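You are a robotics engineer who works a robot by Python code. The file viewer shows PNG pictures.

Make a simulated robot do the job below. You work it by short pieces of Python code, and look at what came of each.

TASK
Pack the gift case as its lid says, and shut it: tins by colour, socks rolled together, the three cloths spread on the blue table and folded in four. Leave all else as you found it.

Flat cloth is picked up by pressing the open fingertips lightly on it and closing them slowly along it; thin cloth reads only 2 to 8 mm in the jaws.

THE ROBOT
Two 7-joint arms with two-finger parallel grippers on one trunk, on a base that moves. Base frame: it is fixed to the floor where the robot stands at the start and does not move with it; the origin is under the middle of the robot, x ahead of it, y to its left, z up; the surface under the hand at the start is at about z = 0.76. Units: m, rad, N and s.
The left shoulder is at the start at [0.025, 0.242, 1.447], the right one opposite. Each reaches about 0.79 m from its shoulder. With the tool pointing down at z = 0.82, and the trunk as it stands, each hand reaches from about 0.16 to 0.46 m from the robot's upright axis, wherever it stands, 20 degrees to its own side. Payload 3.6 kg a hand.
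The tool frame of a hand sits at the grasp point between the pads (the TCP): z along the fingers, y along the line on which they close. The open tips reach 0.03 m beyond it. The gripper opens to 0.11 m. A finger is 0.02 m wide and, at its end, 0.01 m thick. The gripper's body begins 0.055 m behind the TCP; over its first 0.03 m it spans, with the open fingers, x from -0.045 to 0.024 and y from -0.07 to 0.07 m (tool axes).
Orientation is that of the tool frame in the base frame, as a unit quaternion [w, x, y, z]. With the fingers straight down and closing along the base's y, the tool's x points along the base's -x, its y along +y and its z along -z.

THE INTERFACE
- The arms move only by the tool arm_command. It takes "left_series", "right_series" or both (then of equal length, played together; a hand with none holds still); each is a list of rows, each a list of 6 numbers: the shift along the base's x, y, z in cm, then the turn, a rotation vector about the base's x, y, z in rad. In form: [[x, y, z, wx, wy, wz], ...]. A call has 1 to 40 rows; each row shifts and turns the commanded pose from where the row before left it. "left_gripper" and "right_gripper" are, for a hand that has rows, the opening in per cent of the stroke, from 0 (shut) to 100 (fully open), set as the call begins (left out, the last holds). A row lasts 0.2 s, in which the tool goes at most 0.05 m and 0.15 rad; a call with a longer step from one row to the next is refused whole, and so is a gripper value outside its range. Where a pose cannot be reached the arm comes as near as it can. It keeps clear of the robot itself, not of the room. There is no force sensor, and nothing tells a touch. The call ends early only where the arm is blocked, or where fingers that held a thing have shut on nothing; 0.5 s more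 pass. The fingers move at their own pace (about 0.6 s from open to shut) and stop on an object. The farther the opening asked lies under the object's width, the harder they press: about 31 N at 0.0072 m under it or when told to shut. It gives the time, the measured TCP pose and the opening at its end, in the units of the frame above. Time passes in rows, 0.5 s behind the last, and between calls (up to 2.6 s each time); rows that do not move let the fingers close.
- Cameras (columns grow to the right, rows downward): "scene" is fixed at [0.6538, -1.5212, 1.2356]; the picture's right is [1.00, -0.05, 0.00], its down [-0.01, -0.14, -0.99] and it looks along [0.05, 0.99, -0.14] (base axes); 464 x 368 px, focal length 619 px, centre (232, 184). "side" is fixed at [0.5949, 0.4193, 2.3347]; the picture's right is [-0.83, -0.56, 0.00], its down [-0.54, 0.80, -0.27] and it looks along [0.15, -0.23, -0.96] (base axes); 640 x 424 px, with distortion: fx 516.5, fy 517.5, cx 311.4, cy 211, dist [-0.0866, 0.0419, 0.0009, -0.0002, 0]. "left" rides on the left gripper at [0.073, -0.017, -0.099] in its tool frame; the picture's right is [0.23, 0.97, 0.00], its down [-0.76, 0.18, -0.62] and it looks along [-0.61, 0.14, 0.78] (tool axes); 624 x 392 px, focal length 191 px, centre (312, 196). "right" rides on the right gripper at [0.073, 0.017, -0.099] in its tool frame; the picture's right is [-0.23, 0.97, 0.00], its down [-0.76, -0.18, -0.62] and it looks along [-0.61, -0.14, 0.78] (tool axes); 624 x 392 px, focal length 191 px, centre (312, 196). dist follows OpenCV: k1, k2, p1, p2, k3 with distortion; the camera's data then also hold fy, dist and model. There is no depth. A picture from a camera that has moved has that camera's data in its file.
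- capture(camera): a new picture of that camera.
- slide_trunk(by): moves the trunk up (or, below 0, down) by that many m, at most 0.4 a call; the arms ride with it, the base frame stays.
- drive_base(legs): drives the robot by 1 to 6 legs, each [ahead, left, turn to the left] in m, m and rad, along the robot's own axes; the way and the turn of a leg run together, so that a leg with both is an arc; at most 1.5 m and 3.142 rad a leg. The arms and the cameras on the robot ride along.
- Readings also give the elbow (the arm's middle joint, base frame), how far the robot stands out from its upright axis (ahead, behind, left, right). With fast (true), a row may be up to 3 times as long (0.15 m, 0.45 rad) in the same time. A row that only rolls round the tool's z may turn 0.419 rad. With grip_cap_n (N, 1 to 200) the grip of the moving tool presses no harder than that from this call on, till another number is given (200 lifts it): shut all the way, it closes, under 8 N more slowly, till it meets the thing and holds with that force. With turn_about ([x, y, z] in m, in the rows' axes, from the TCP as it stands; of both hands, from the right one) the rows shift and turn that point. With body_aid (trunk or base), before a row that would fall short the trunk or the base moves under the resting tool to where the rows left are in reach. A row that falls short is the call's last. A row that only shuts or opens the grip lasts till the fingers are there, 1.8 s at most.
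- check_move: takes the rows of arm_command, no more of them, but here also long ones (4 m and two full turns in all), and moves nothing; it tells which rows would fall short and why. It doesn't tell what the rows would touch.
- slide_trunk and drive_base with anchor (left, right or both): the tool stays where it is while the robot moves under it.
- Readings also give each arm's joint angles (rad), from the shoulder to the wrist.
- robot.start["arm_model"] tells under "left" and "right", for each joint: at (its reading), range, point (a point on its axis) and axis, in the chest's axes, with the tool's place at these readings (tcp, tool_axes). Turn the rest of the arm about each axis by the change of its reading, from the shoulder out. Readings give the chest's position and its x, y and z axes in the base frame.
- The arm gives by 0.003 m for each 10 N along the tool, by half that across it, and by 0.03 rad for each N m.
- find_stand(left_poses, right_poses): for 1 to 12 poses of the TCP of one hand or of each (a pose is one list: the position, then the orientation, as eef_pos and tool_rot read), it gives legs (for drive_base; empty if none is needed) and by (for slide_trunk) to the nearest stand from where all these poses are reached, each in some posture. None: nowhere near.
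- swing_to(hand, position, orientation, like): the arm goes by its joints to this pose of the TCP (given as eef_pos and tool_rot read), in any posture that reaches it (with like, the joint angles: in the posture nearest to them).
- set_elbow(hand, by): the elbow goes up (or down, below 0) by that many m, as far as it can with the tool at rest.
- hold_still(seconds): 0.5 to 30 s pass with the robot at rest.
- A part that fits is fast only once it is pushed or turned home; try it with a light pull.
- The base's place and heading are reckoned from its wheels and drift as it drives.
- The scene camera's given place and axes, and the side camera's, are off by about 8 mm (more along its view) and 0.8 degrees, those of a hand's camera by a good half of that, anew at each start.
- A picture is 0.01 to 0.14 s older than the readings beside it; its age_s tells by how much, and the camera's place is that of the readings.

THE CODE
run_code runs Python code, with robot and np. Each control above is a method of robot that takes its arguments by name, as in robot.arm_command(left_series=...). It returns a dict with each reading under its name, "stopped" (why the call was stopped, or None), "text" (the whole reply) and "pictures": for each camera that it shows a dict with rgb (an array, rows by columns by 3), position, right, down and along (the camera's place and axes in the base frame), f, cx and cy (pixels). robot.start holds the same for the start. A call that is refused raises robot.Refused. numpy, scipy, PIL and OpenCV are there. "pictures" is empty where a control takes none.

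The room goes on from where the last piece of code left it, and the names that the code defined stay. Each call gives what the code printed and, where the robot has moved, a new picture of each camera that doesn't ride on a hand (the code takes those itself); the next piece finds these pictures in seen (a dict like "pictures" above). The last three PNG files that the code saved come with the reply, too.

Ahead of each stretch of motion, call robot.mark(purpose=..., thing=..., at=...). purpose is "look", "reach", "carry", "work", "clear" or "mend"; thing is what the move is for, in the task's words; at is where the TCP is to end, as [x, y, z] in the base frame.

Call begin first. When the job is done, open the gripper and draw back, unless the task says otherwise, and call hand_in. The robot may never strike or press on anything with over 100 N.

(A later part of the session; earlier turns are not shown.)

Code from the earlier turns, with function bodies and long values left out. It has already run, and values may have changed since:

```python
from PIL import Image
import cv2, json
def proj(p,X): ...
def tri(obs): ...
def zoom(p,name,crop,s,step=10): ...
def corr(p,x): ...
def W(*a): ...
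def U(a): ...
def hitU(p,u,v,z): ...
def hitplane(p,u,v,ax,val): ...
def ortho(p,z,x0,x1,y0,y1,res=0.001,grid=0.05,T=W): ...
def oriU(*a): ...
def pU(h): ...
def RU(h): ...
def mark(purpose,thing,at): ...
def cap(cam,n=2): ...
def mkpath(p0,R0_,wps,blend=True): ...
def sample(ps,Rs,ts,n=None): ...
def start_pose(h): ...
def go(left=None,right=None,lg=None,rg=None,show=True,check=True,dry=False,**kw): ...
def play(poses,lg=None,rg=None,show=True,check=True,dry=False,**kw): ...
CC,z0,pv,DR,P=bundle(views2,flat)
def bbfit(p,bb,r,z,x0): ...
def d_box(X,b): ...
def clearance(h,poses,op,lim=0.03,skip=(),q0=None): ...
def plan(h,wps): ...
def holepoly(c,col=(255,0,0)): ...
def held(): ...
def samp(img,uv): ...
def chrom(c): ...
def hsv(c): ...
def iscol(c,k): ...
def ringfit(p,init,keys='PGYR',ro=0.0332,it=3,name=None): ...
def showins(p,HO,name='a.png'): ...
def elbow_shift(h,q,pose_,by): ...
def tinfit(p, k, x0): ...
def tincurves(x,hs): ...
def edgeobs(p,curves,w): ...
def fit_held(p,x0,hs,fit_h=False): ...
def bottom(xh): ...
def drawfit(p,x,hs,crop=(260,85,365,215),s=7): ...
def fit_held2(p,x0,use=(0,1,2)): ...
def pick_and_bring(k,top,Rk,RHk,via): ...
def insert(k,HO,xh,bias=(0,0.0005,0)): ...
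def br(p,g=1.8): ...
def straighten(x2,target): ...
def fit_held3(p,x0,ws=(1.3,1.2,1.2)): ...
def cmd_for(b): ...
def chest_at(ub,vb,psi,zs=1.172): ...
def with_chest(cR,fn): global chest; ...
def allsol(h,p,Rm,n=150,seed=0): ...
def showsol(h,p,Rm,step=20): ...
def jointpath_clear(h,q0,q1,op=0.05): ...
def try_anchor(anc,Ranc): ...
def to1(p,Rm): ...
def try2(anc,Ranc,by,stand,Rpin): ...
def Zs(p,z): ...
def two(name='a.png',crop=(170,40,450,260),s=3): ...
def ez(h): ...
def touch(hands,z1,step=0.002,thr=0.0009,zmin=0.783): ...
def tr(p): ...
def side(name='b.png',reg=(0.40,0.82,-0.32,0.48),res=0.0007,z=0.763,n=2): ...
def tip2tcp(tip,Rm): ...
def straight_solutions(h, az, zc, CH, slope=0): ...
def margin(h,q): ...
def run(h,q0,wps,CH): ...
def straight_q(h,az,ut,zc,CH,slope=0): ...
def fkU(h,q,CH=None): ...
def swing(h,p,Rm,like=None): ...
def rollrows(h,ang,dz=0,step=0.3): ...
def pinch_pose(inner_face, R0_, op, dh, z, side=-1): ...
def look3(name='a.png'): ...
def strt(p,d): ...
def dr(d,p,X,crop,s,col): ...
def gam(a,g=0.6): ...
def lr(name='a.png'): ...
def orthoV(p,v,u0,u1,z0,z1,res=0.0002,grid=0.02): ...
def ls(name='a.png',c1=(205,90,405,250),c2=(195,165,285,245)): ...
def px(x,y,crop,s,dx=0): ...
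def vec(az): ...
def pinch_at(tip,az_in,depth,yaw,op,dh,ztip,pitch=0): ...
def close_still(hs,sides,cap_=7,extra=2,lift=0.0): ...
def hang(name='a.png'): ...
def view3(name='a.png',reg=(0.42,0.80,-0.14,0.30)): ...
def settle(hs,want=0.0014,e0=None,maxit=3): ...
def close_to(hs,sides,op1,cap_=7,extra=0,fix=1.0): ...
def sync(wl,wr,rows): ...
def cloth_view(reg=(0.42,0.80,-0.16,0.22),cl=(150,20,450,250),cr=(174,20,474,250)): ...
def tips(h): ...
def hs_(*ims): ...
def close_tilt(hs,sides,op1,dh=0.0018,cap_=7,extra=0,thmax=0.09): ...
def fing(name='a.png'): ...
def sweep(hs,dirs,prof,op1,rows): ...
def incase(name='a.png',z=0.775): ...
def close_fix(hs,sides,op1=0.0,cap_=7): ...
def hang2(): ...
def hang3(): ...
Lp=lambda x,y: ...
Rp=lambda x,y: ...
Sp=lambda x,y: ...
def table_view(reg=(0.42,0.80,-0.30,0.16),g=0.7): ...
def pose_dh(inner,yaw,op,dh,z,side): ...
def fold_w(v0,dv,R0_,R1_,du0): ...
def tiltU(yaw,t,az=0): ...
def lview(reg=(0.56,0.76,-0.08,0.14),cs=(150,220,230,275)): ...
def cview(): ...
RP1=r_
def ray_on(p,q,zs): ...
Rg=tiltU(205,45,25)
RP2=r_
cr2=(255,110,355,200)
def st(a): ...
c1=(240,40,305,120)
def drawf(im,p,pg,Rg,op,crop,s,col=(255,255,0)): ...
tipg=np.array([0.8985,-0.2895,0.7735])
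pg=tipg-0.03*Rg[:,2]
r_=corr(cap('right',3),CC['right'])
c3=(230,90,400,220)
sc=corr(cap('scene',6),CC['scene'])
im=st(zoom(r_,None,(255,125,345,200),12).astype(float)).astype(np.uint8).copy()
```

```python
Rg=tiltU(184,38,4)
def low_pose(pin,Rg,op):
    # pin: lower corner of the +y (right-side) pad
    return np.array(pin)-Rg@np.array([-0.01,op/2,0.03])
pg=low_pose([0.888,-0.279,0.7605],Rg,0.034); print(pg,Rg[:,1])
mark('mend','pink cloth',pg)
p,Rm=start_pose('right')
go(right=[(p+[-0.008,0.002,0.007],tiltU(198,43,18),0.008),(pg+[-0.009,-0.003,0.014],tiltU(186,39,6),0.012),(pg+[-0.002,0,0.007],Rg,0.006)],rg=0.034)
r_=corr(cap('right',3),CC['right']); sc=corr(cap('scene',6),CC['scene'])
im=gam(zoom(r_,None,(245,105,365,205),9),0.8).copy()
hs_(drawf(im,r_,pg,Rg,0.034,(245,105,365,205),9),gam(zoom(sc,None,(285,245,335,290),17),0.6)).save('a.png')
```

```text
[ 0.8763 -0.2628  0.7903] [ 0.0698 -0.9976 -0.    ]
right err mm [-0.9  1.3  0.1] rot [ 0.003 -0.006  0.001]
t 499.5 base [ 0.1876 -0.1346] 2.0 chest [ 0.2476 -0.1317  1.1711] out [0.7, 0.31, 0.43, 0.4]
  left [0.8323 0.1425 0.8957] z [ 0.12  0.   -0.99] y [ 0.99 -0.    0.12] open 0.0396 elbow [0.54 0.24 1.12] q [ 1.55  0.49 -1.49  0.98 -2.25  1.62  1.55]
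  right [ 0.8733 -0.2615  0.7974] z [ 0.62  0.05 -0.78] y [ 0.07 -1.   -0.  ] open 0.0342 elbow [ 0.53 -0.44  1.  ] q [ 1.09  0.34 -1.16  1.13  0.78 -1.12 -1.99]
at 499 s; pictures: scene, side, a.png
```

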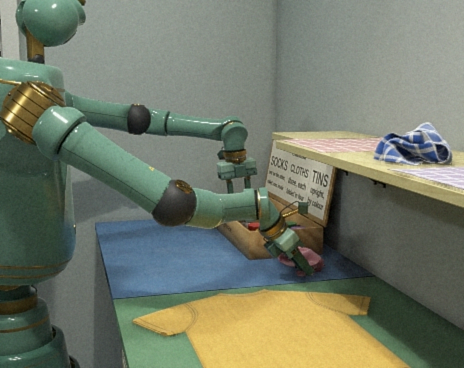

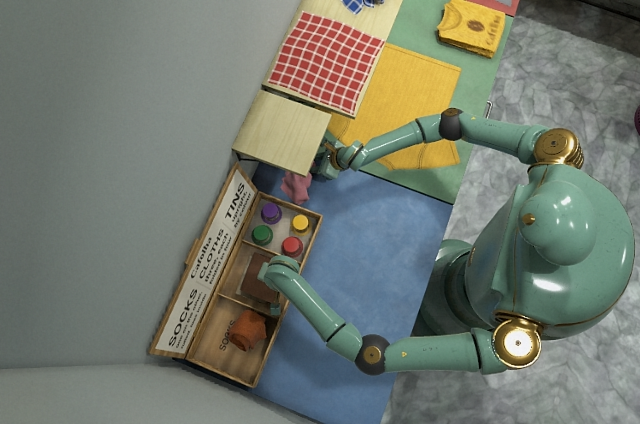

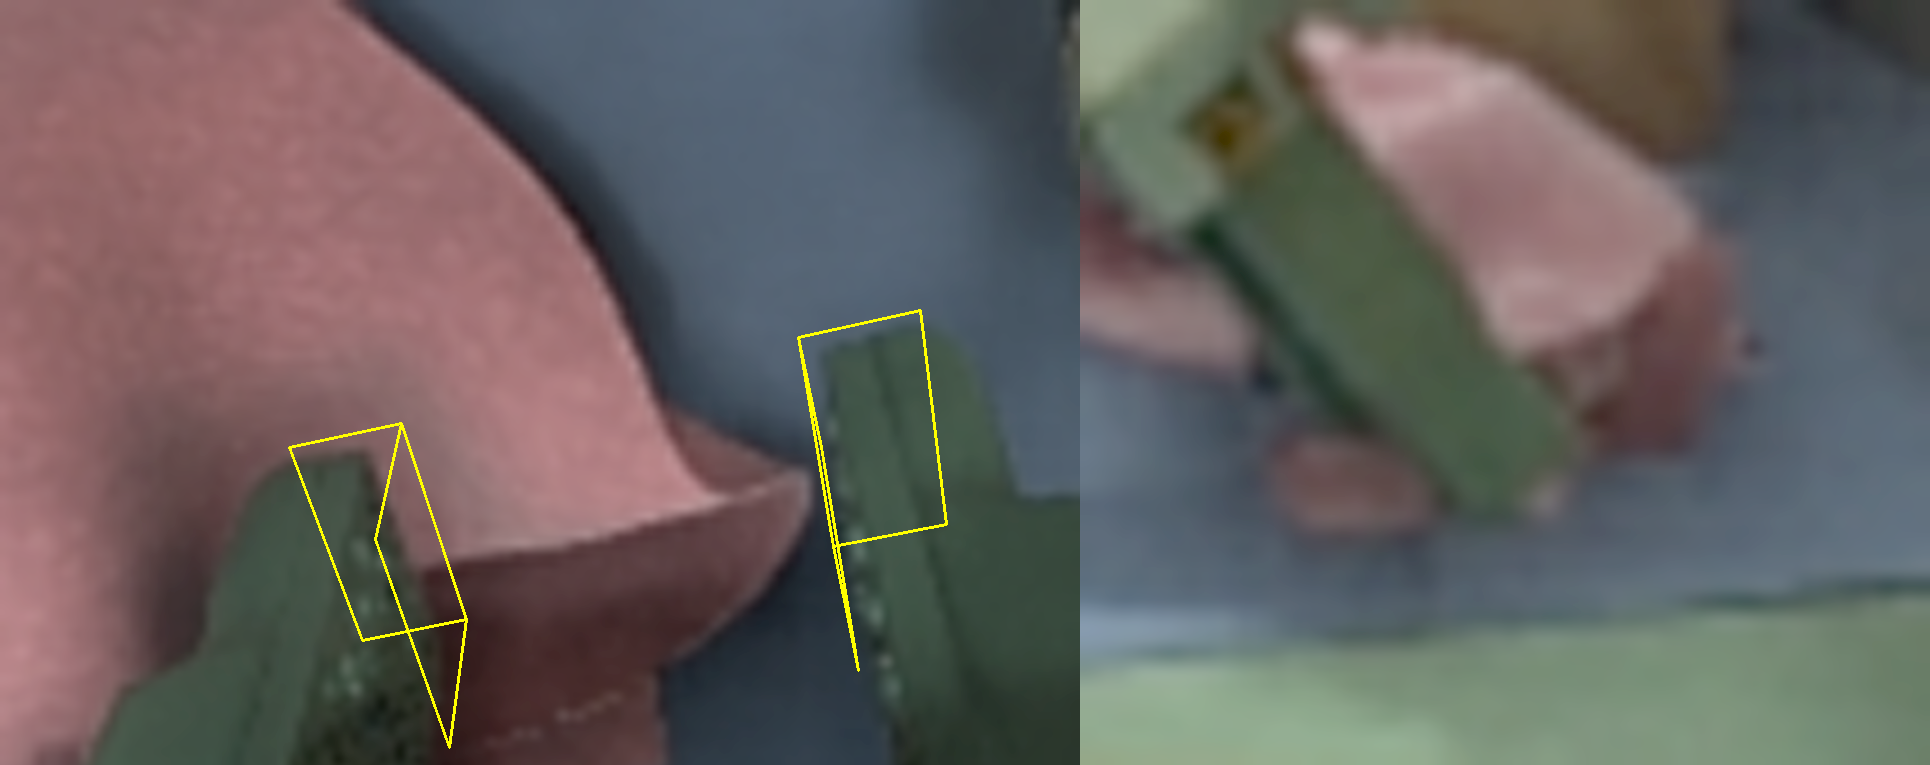

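```python
mark('reach','pink cloth',pg)
p,Rm=start_pose('right')
P=[(p+[0.001,0,-0.0025],Rm),(p+[0.002,0,-0.004],Rm)]
play({'right':P},show=False)
p,Rm=start_pose('right')
play({'right':[(p+[0,0.005*min(1,i/8),0],Rm) for i in range(1,14)]},rg=0.0,grip_cap_n=7)
r_=corr(cap('right',3),CC['right']); sc=corr(cap('scene',6),CC['scene'])
hs_(gam(zoom(r_,None,(200,60,400,230),5),0.8),gam(zoom(sc,None,(275,240,335,290),15),0.6)).save('a.png')
```

```text
right err mm [-0.4  1.9  0.6] rot [ 0.003 -0.002  0.001]
t 504.8 base [ 0.1876 -0.1346] 2.0 chest [ 0.2476 -0.1316  1.1711] out [0.71, 0.31, 0.43, 0.39]
  left [0.8323 0.1426 0.8956] z [ 0.13  0.   -0.99] y [ 0.99 -0.    0.13] open 0.0396 elbow [0.54 0.24 1.12] q [ 1.55  0.49 -1.49  0.98 -2.25  1.62  1.55]
  right [ 0.8759 -0.2558  0.7939] z [ 0.62  0.05 -0.79] y [ 0.07 -1.   -0.  ] open 0.0024 elbow [ 0.53 -0.43  1.  ] q [ 1.1   0.31 -1.16  1.09  0.78 -1.11 -2.  ]
at 505 s; pictures: scene, side, a.png
```

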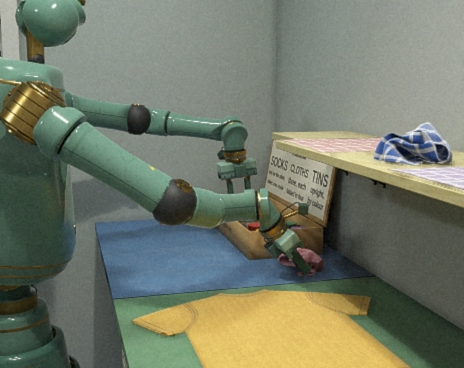

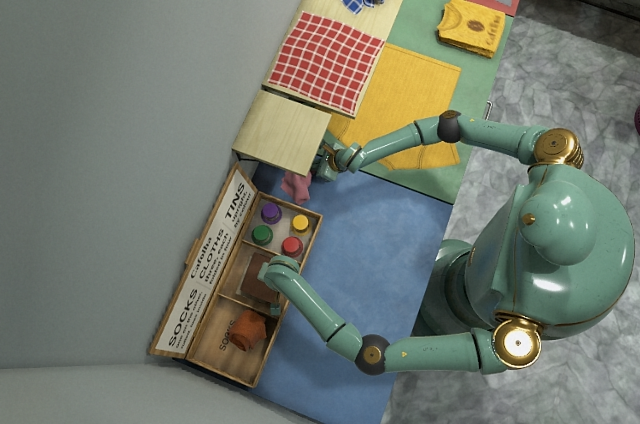

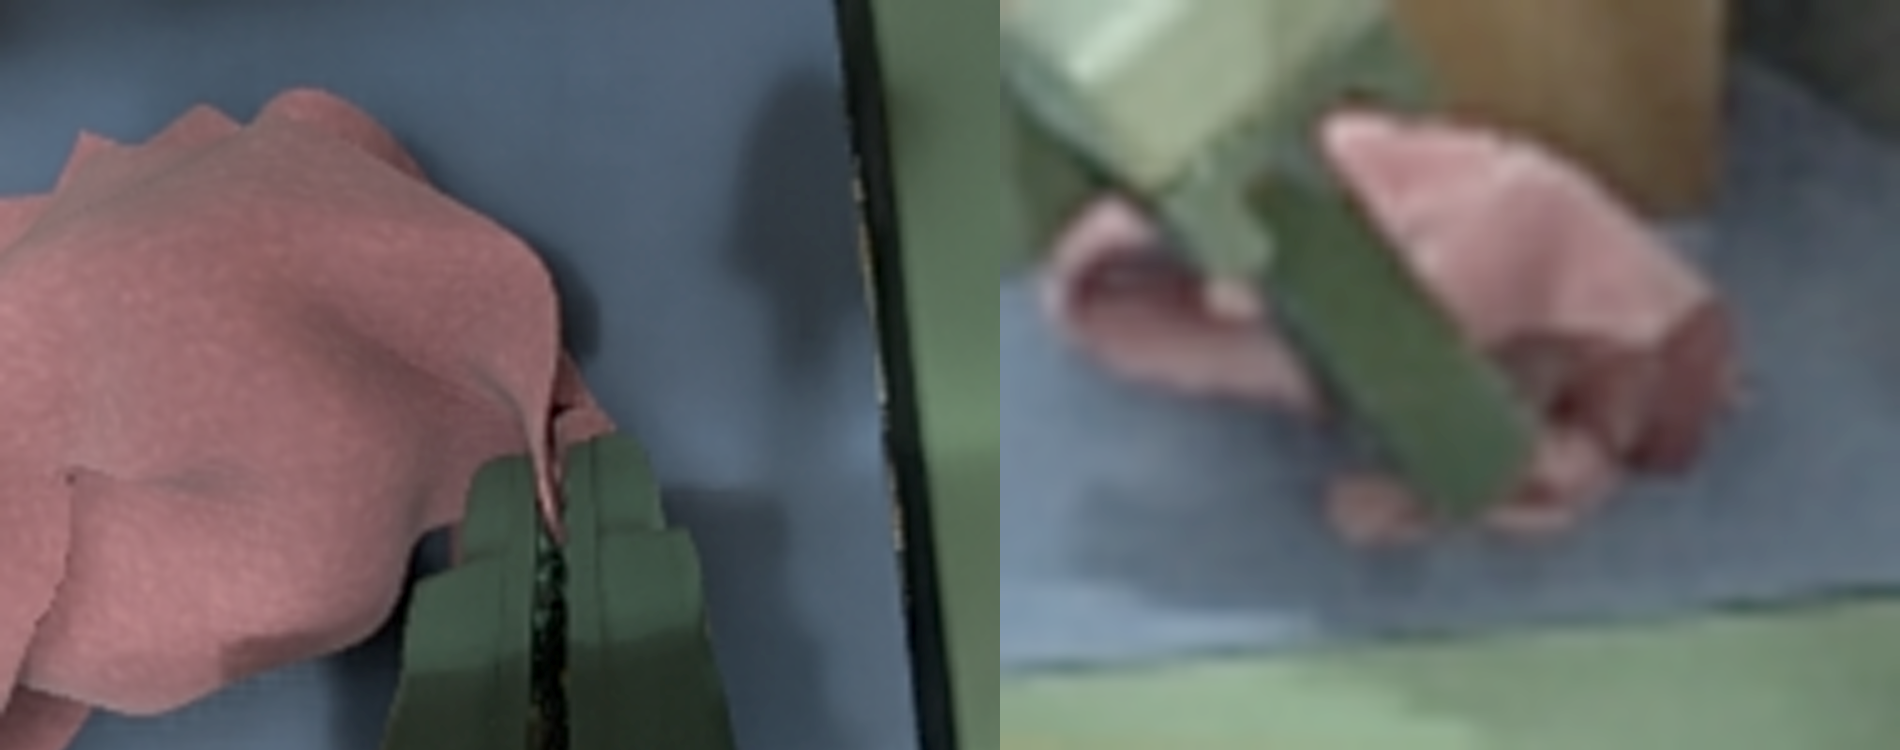

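```python
wr=[([0.862,-0.252,0.812],tiltU(183,36,3),0.012),([0.79,-0.228,0.862],tiltU(178,22,0),0.025),([0.722,-0.19,0.95],tiltU(165,8,0),0.03),([0.695,-0.14,1.04],tiltU(150,0,0),0.03),([0.695,-0.115,1.095],tiltU(140,0,0),0.025)]
Pp=sample(*mkpath(*start_pose('right'),wr)); play({'right':Pp},dry=True); c=clearance('right',Pp,0.003)
wl=[([0.80,0.145,0.905],oriU(-92,0,4)),([0.70,0.17,0.91],oriU(-120,0,0)),([0.66,0.18,0.90],oriU(-150,0,0))]
Pl=sample(*mkpath(*start_pose('left'),wl),n=len(Pp)); play({'left':Pl},dry=True); c=clearance('left',Pl,0.04); print(np.array([x[2][3] for x in c[::3]]).round(2))
```

```text
CHECK 16 rows: every row is in reach
right 16 rows; ik err 0.0 end q [ 1.82  0.12 -1.3   1.34  2.48 -2.37 -0.28] elbow [ 0.59 -0.37  1.2 ] {('table', 'hand'): (0.013, 0)}
CHECK 16 rows: every row is in reach
left 16 rows; ik err 0.0001 end q [ 1.62  0.99 -1.67  1.82 -2.19  1.68  0.82] elbow [0.44 0.36 1.14] {('caseF', 'hand'): (0.03, 0)}
[[0.53 0.25 1.12]
 [0.51 0.3  1.13]
 [0.48 0.33 1.13]
 [0.46 0.34 1.14]
 [0.45 0.35 1.14]
 [0.44 0.36 1.14]]
at 505 s; pictures: scene, side
```

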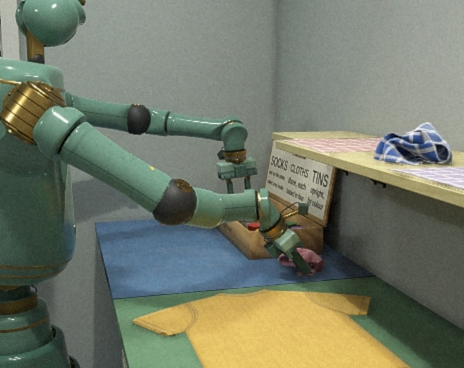

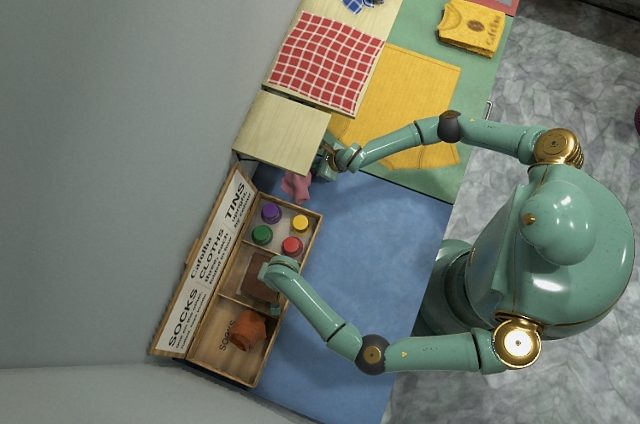

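```python
wl=[([0.80,0.142,0.908],oriU(-93,0,4)),([0.745,0.135,0.91],oriU(-120,0,0)),([0.71,0.125,0.90],oriU(-145,0,0))]
Pl=sample(*mkpath(*start_pose('left'),wl),n=len(Pp))
mark('carry','pink cloth',[0.695,-0.115,1.095])
play({'left':Pl,'right':Pp},lg=0.044,rg=0.0,grip_cap_n=12)
sd=corr(cap('side',3),CC['side']); sc=corr(cap('scene',5),CC['scene']); r_=corr(cap('right',2),CC['right']); l=corr(cap('left',2),CC['left'])
hs_(gam(zoom(sc,None,(160,120,270,280),5),0.7),gam(zoom(sd,None,(290,170,400,310),5),0.7)).save('b.png')
hs_(gam(zoom(l,None,(224,0,624,392),2),0.7),gam(zoom(r_,None,(187,0,437,250),3),0.7)).save('a.png')
```

```text
left err mm [-3.6  1.7  0.4] rot [-0.002 -0.002  0.001]
right err mm [-0.3  1.6  0.2] rot [-0.004 -0.003  0.   ]
t 508.6 base [ 0.1876 -0.1346] 2.0 chest [ 0.2475 -0.1314  1.1722] out [0.6, 0.31, 0.51, 0.32]
  left [0.7064 0.1267 0.9004] z [ 0. -0. -1.] y [ 0.57 -0.82  0.  ] open 0.0438 elbow [0.49 0.32 1.14] q [ 1.61  0.78 -1.65  1.63 -2.18  1.69  0.93]
  right [ 0.6947 -0.1134  1.0952] z [ 0. -0. -1.] y [-0.64 -0.77  0.  ] open 0.0021 elbow [ 0.59 -0.37  1.21] q [ 1.83  0.12 -1.32  1.35  2.47 -2.34 -0.3 ]
at 512 s; pictures: scene, side, b.png, a.png
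```

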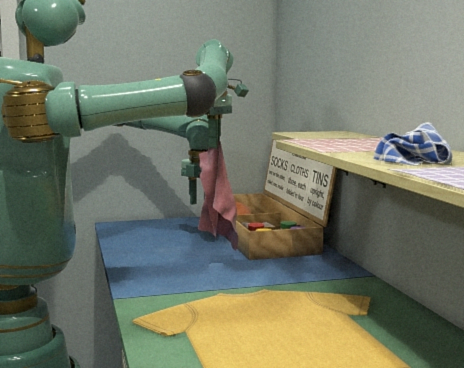

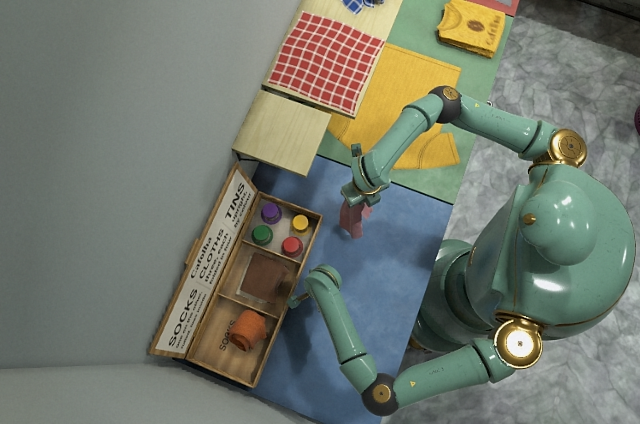

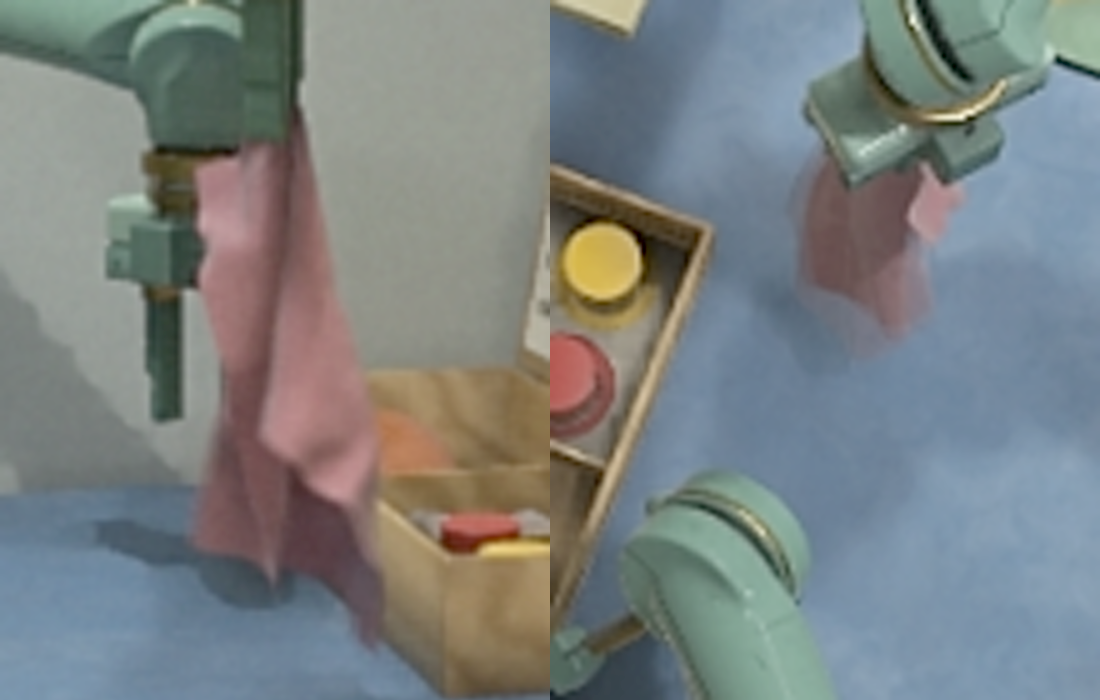

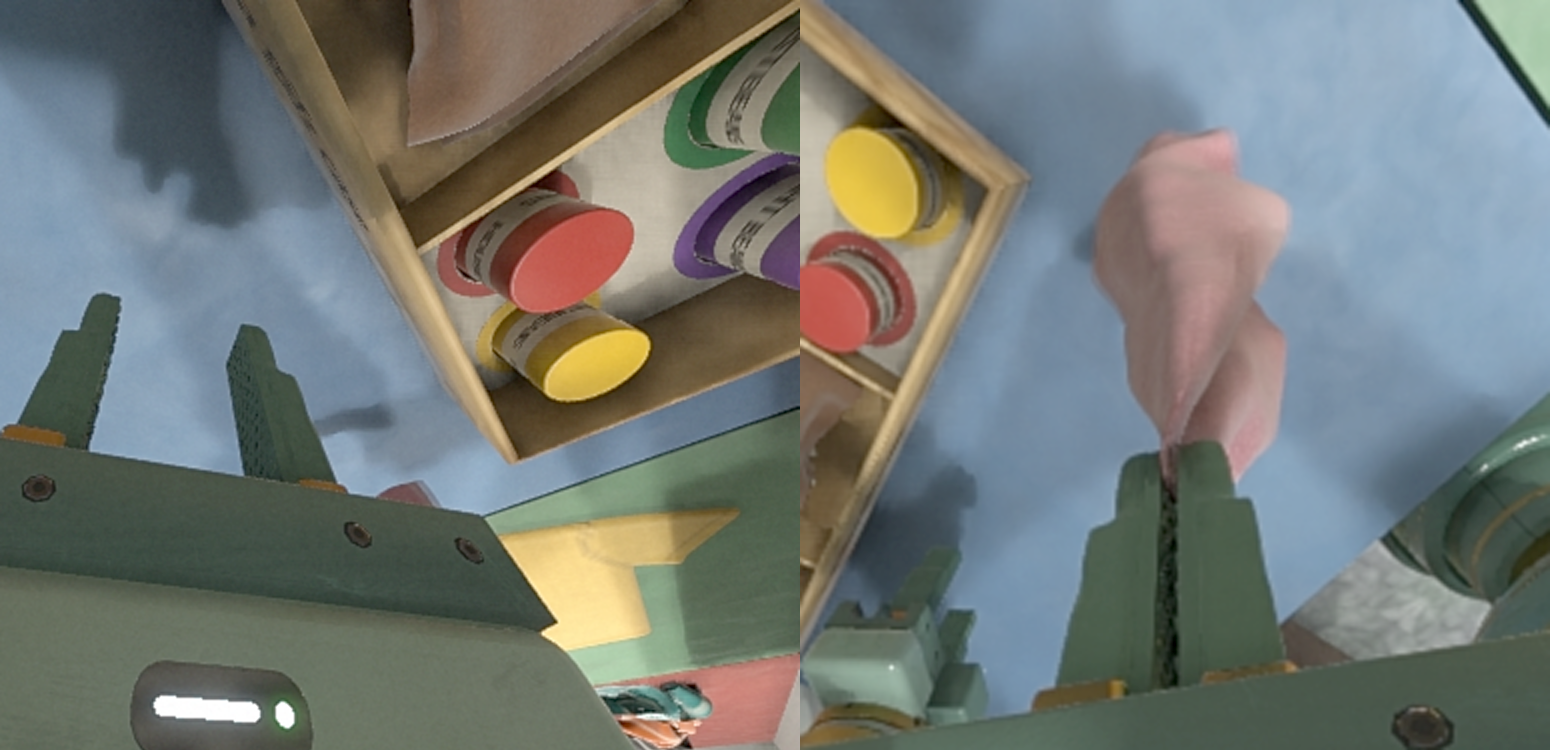

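```python
sd=corr(cap('side',4),CC['side']); sc=corr(cap('scene',6),CC['scene']); r_=corr(cap('right',2),CC['right'])
hs_(gam(zoom(sc,None,(180,130,255,270),8),0.7),gam(zoom(sd,None,(325,185,385,255),14),0.7)).save('b.png')
Image.fromarray(gam(zoom(r_,None,(250,10,390,190),6),0.7)).save('a.png')
```

```text
at 512 s; pictures: b.png, a.png
```

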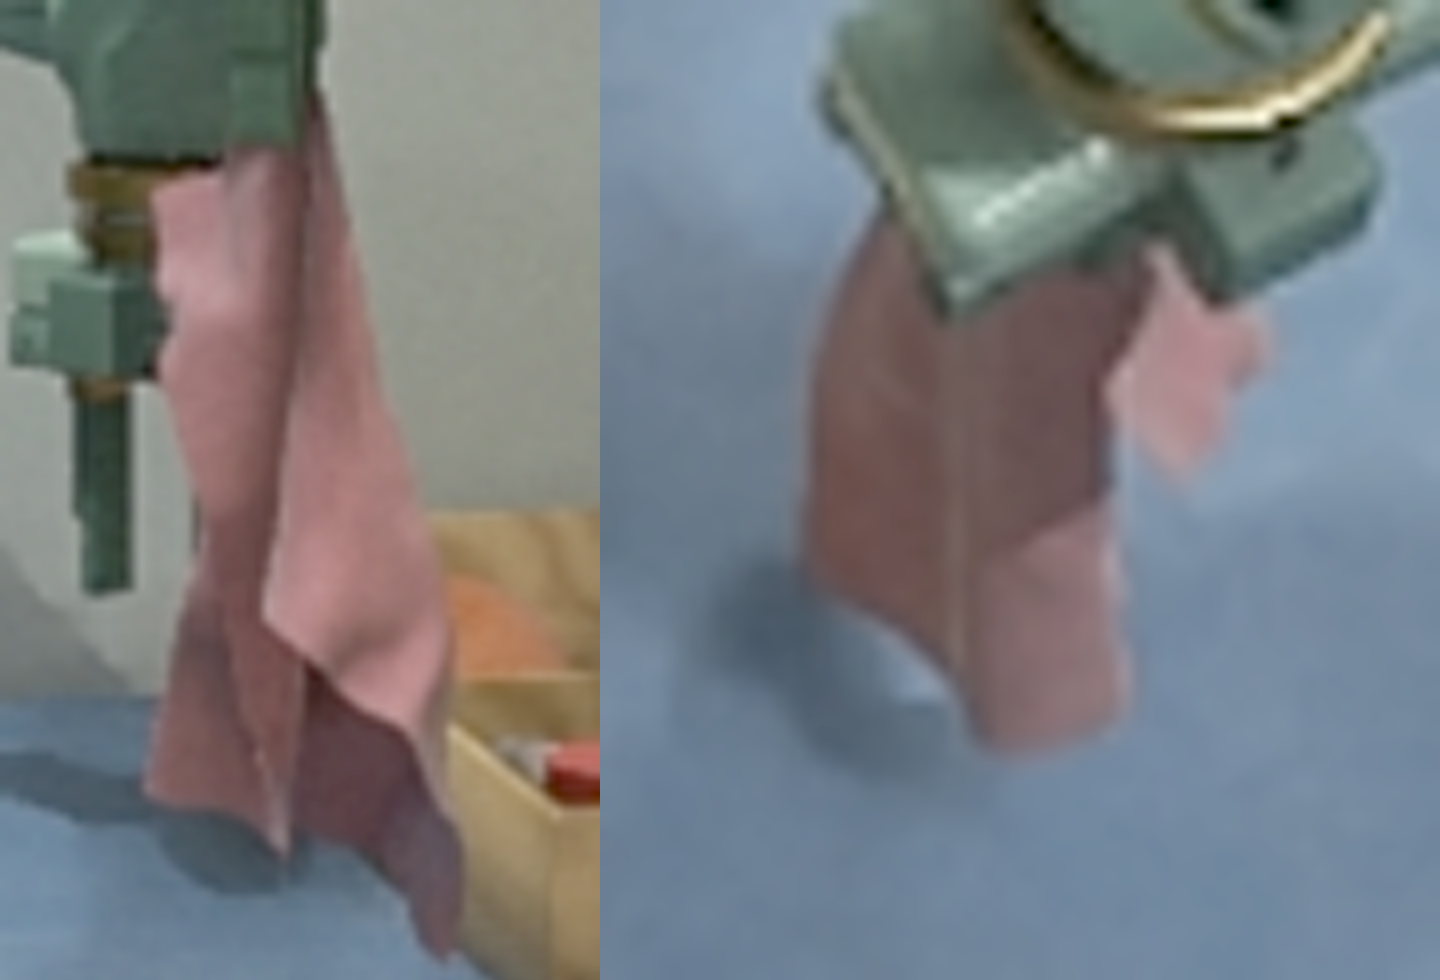

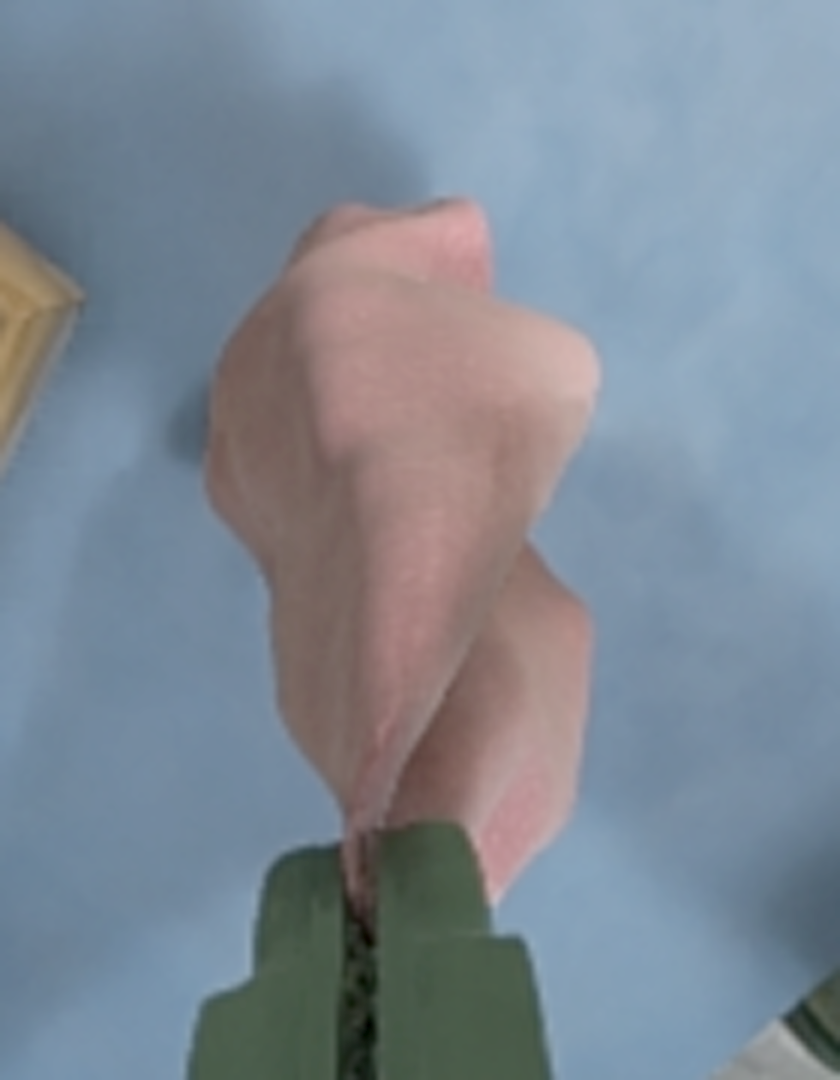

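```python
cS=(180,130,255,270); cR=(250,10,390,190); cD=(325,185,385,255)
ims={'side':(sd,cD,14),'right':(r_,cR,6)}
out=[]
for nm,(p,c,s) in ims.items():
    im=gam(zoom(p,None,c,s),0.7).copy()
    for k,q in {'b':(155,190),'A':(265,615),'D':(285,860),'C':(445,960),'f1':(145,795),'f2':(410,735),'f3':(462,850)}.items():
        vs=np.arange(-0.20,-0.019,0.02); X=np.array([hitplane(sc,*px(*q,cS,8),1,v) for v in vs]); X[:,0]+=0.005
        if nm=='side': print(k,X[[0,4,9]].round(3).tolist())
        uv=(proj(p,W(X))-c[:2])*s
        for v,w in zip(vs,uv): cv2.circle(im,tuple(int(t) for t in w),3 if abs(v+0.12)>0.001 else 7,(255,255,0),-1)
        cv2.polylines(im,[uv.astype(np.int32)],False,(255,255,0),1); cv2.putText(im,k,tuple(int(t) for t in uv[4]+[8,0]),0,0.8,(255,255,255),2)
    out.append(im)
hs_(*out).save('a.png')
```

```text
b [[0.635, -0.2, 1.064], [0.652, -0.12, 1.054], [0.674, -0.02, 1.042]]
A [[0.668, -0.2, 0.934], [0.687, -0.12, 0.917], [0.712, -0.02, 0.896]]
D [[0.674, -0.2, 0.857], [0.694, -0.12, 0.836], [0.718, -0.02, 0.81]]
C [[0.725, -0.2, 0.822], [0.747, -0.12, 0.799], [0.775, -0.02, 0.77]]
f1 [[0.631, -0.2, 0.88], [0.648, -0.12, 0.861], [0.669, -0.02, 0.836]]
f2 [[0.713, -0.2, 0.894], [0.735, -0.12, 0.875], [0.763, -0.02, 0.851]]
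f3 [[0.73, -0.2, 0.857], [0.753, -0.12, 0.836], [0.781, -0.02, 0.809]]
at 512 s; pictures: a.png
```

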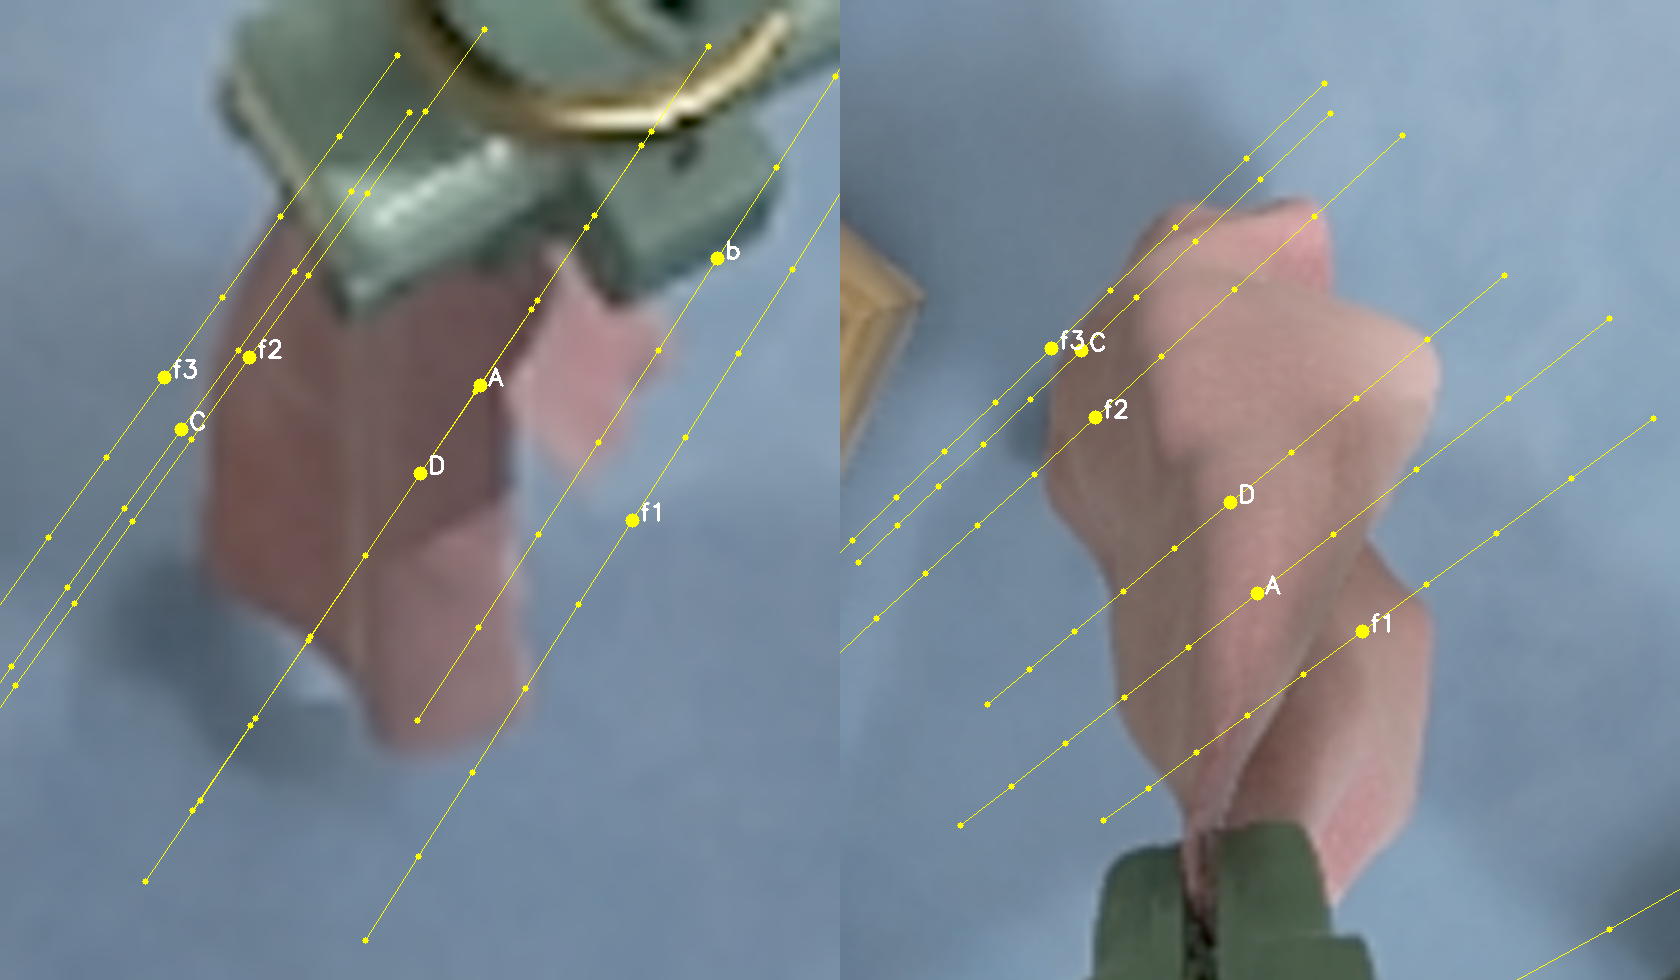

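```python
w1=[([0.715,-0.09,1.095],oriU(195,0,0),0.03),([0.732,-0.07,1.085],oriU(250,0,0),0.03)]
w2=[([0.725,-0.07,1.045],oriU(250,0,0),0.03),([0.61,-0.072,0.915],oriU(250,0,0),0.028),([0.515,-0.075,0.83],oriU(250,0,0),0.028),([0.478,-0.076,0.808],oriU(250,0,0),0.018)]
Pp=sample(*mkpath(*start_pose('right'),w1+w2)); play({'right':Pp},dry=True); c=clearance('right',Pp,0.003)
mark('work','pink cloth',[0.478,-0.076,0.808])
go(right=w1)
sd=corr(cap('side',2),CC['side']); sc=corr(cap('scene',2),CC['scene'])
```

```text
CHECK 29 rows: every row is in reach
right 29 rows; ik err 0.0001 end q [ 0.62  0.   -1.19  1.9   1.66 -2.74 -1.76] elbow [ 0.42 -0.34  0.89] {('table', 'hand'): (0.019, 28)}
right err mm [-0.7  1.9  0.3] rot [ 0.007  0.004 -0.   ]
t 515.6 base [ 0.1876 -0.1346] 2.0 chest [ 0.2481 -0.1313  1.1706] out [0.61, 0.31, 0.51, 0.3]
  left [0.7069 0.1267 0.9009] z [ 0. -0. -1.] y [ 0.58 -0.82  0.  ] open 0.0438 elbow [0.49 0.32 1.14] q [ 1.62  0.78 -1.65  1.63 -2.18  1.7   0.92]
  right [ 0.7313 -0.0681  1.0853] z [-0.    0.01 -1.  ] y [ 0.94 -0.34 -0.01] open 0.0024 elbow [ 0.58 -0.3   1.18] q [ 1.75 -0.12 -1.16  0.97  2.31 -2.46 -2.32]
at 517 s; pictures: scene, side
```

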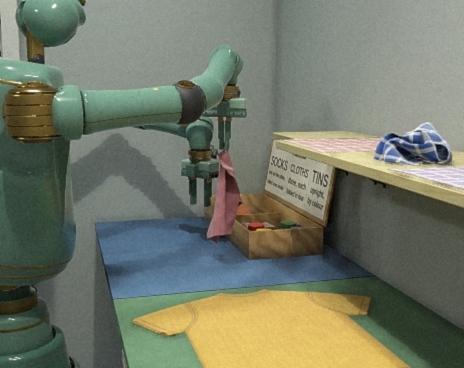

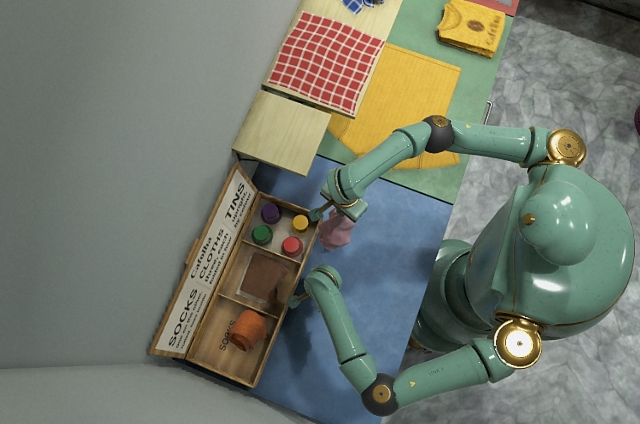

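```python
sd=corr(cap('side',4),CC['side']); sc=corr(cap('scene',6),CC['scene']); r_=corr(cap('right',2),CC['right'])
hs_(gam(zoom(sc,None,(190,130,265,270),7),0.7),gam(zoom(sd,None,(305,195,375,270),12),0.7)).save('b.png')
Image.fromarray(gam(ortho(r_,0.85,0.62,0.84,-0.18,0.04,res=0.0003),0.7)).save('a.png')
```

```text
at 517 s; pictures: b.png, a.png
```

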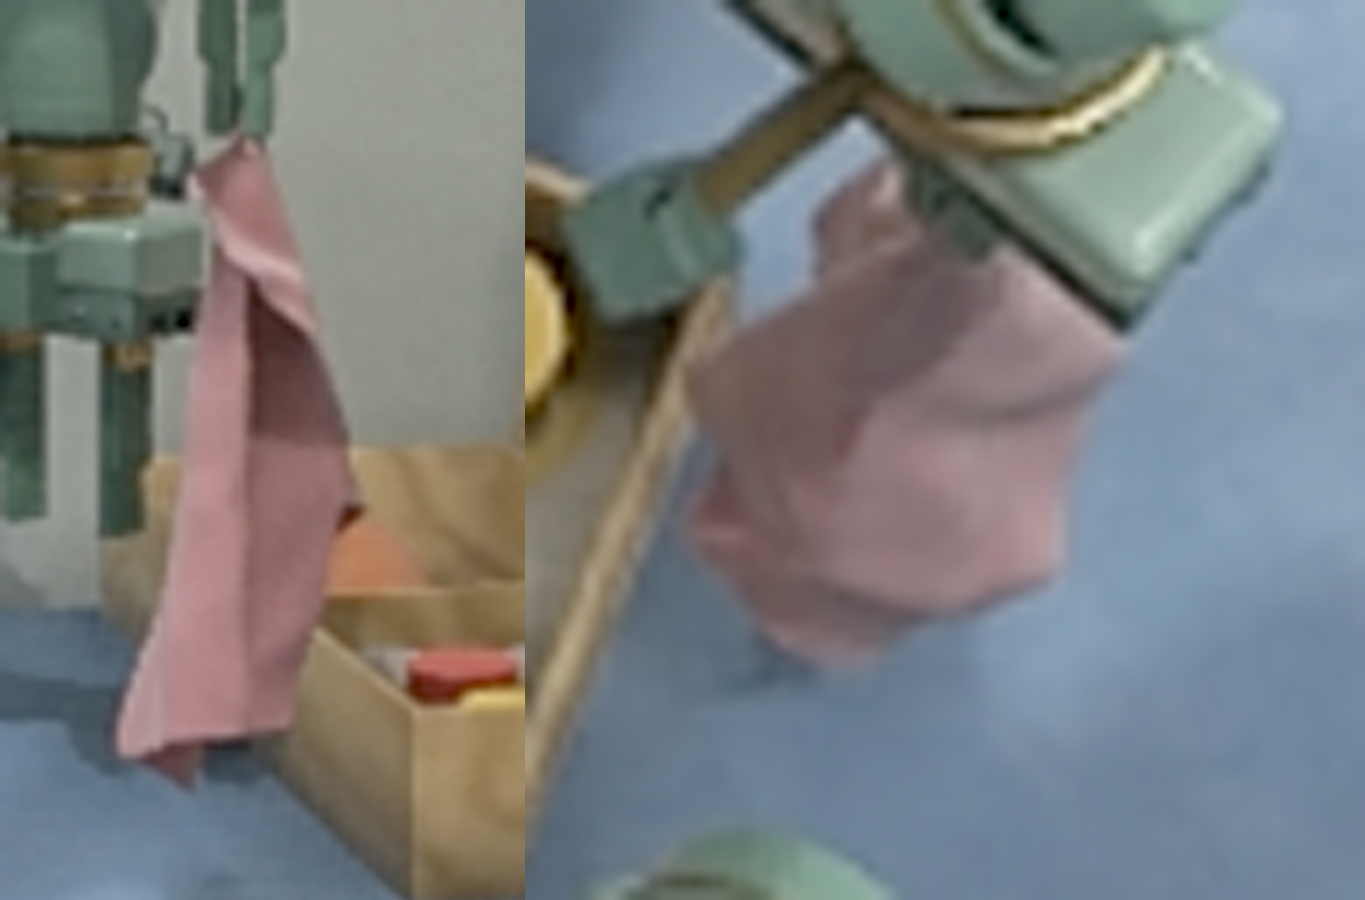

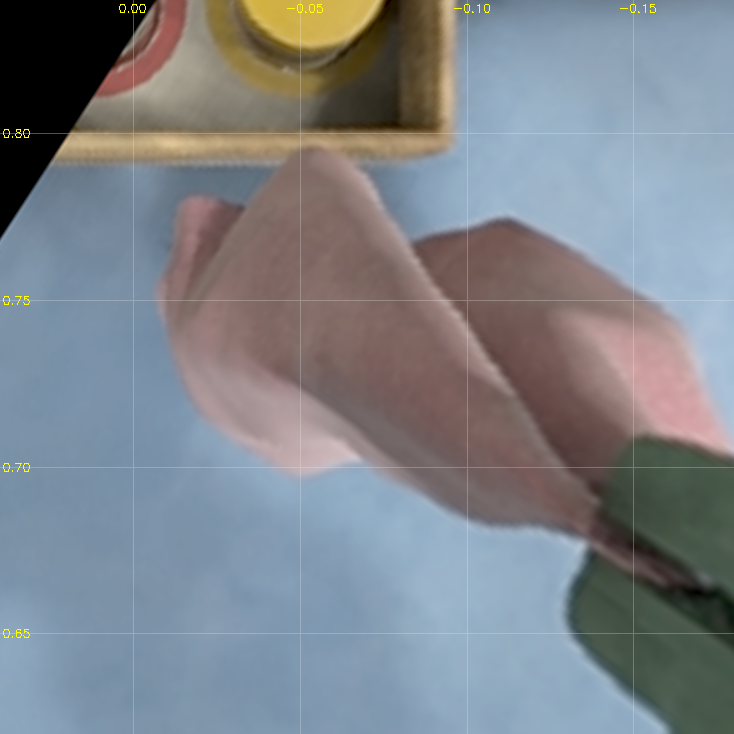

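```python
w2=[([0.725,-0.07,1.045],oriU(250,0,0),0.03),([0.615,-0.072,0.915],oriU(247,0,0),0.028),([0.525,-0.075,0.83],oriU(243,0,0),0.028),([0.488,-0.076,0.808],oriU(240,0,0),0.018)]
go(right=w2)
l,r_,sd,sc=table_view(reg=(0.42,0.80,-0.24,0.14))
```

```text
right err mm [-1.8  1.9  0.2] rot [ 0.008  0.001 -0.002]
t 520.0 base [ 0.1876 -0.1346] 2.0 chest [ 0.2478 -0.1314  1.1714] out [0.6, 0.31, 0.51, 0.31]
  left [0.7069 0.1267 0.9008] z [ 0. -0. -1.] y [ 0.58 -0.82  0.  ] open 0.0438 elbow [0.49 0.32 1.14] q [ 1.62  0.78 -1.65  1.63 -2.18  1.7   0.92]
  right [ 0.4862 -0.0741  0.8082] z [-0.    0.01 -1.  ] y [ 0.86 -0.5  -0.01] open 0.0024 elbow [ 0.52 -0.36  0.97] q [ 1.06  0.09 -1.56  1.88  1.64 -2.12 -1.69]
at 520 s; pictures: scene, side, b.png, a.png
```

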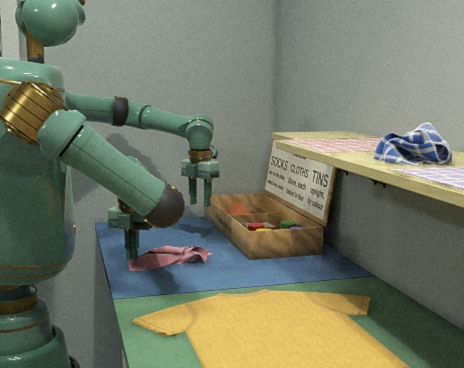

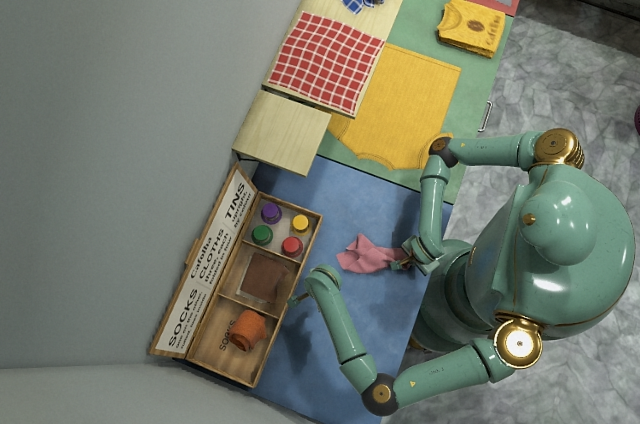

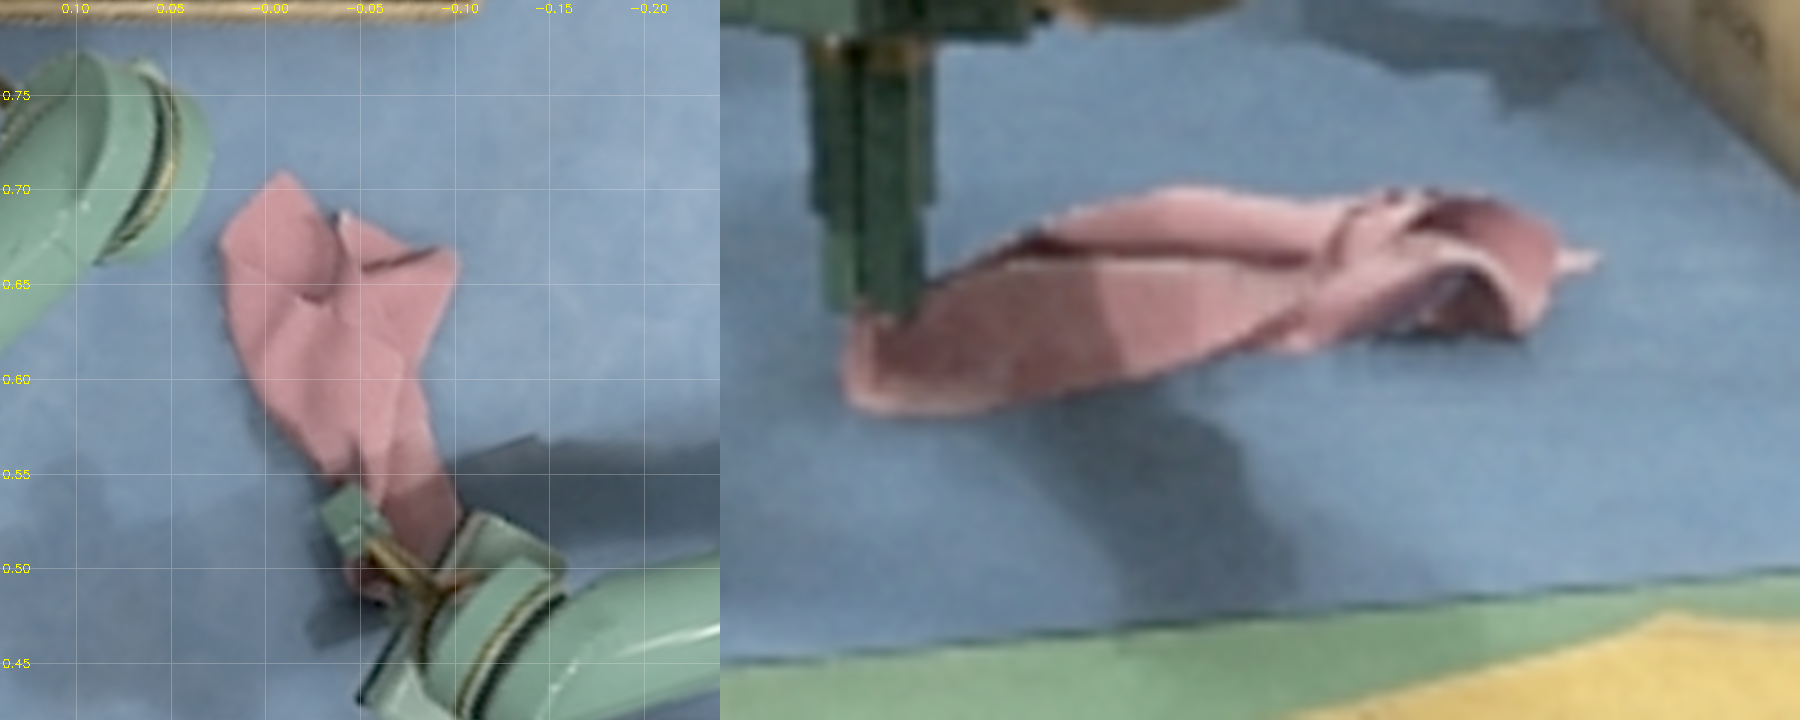

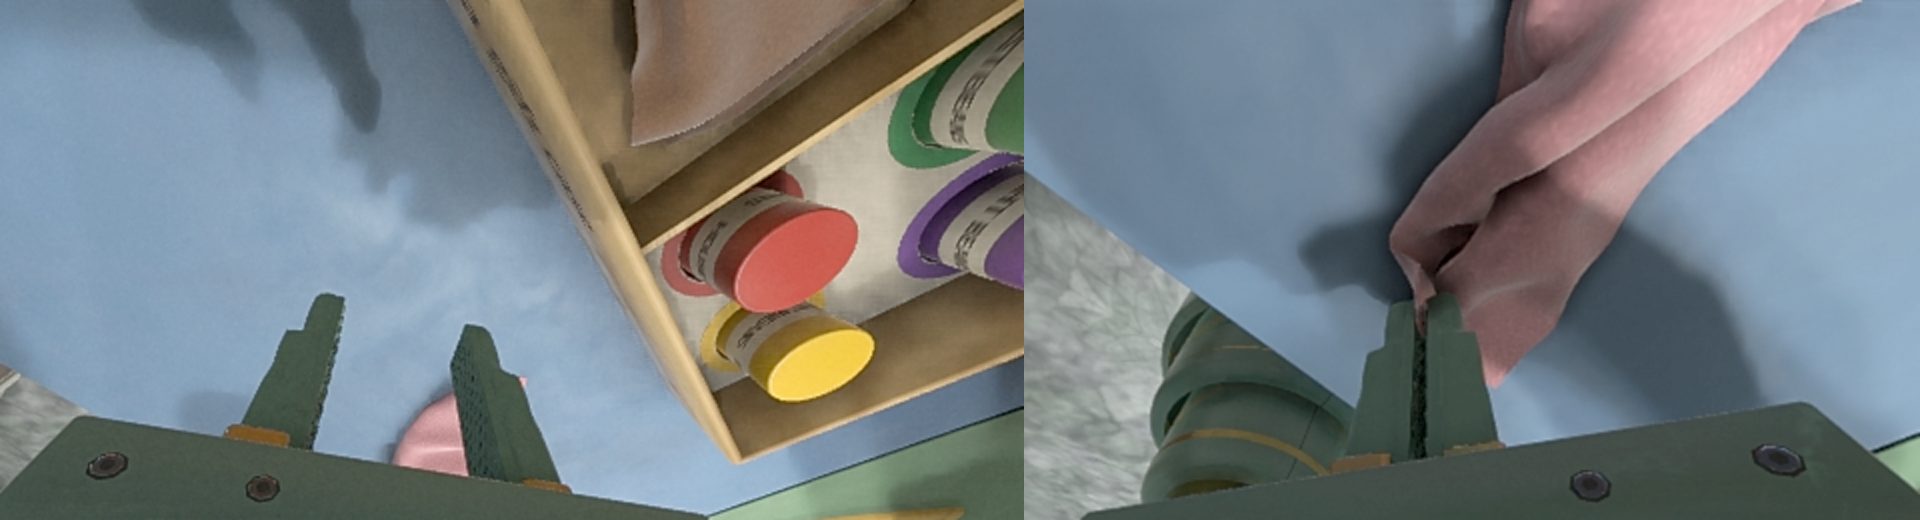

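```python
sd=corr(cap('side',10),CC['side']); sc=corr(cap('scene',10),CC['scene'])
def stretch(a,lo=60,hi=220): return (np.clip((a.astype(float)-lo)/(hi-lo),0,1)*255).astype(np.uint8)
Image.fromarray(stretch(ortho(sd,0.77,0.46,0.74,-0.15,0.07,res=0.00025),40,200)).save('a.png')
Image.fromarray(stretch(zoom(sc,None,(160,238,220,275),30),30,210)).save('b.png')
```

```text
at 520 s; pictures: a.png, b.png
```

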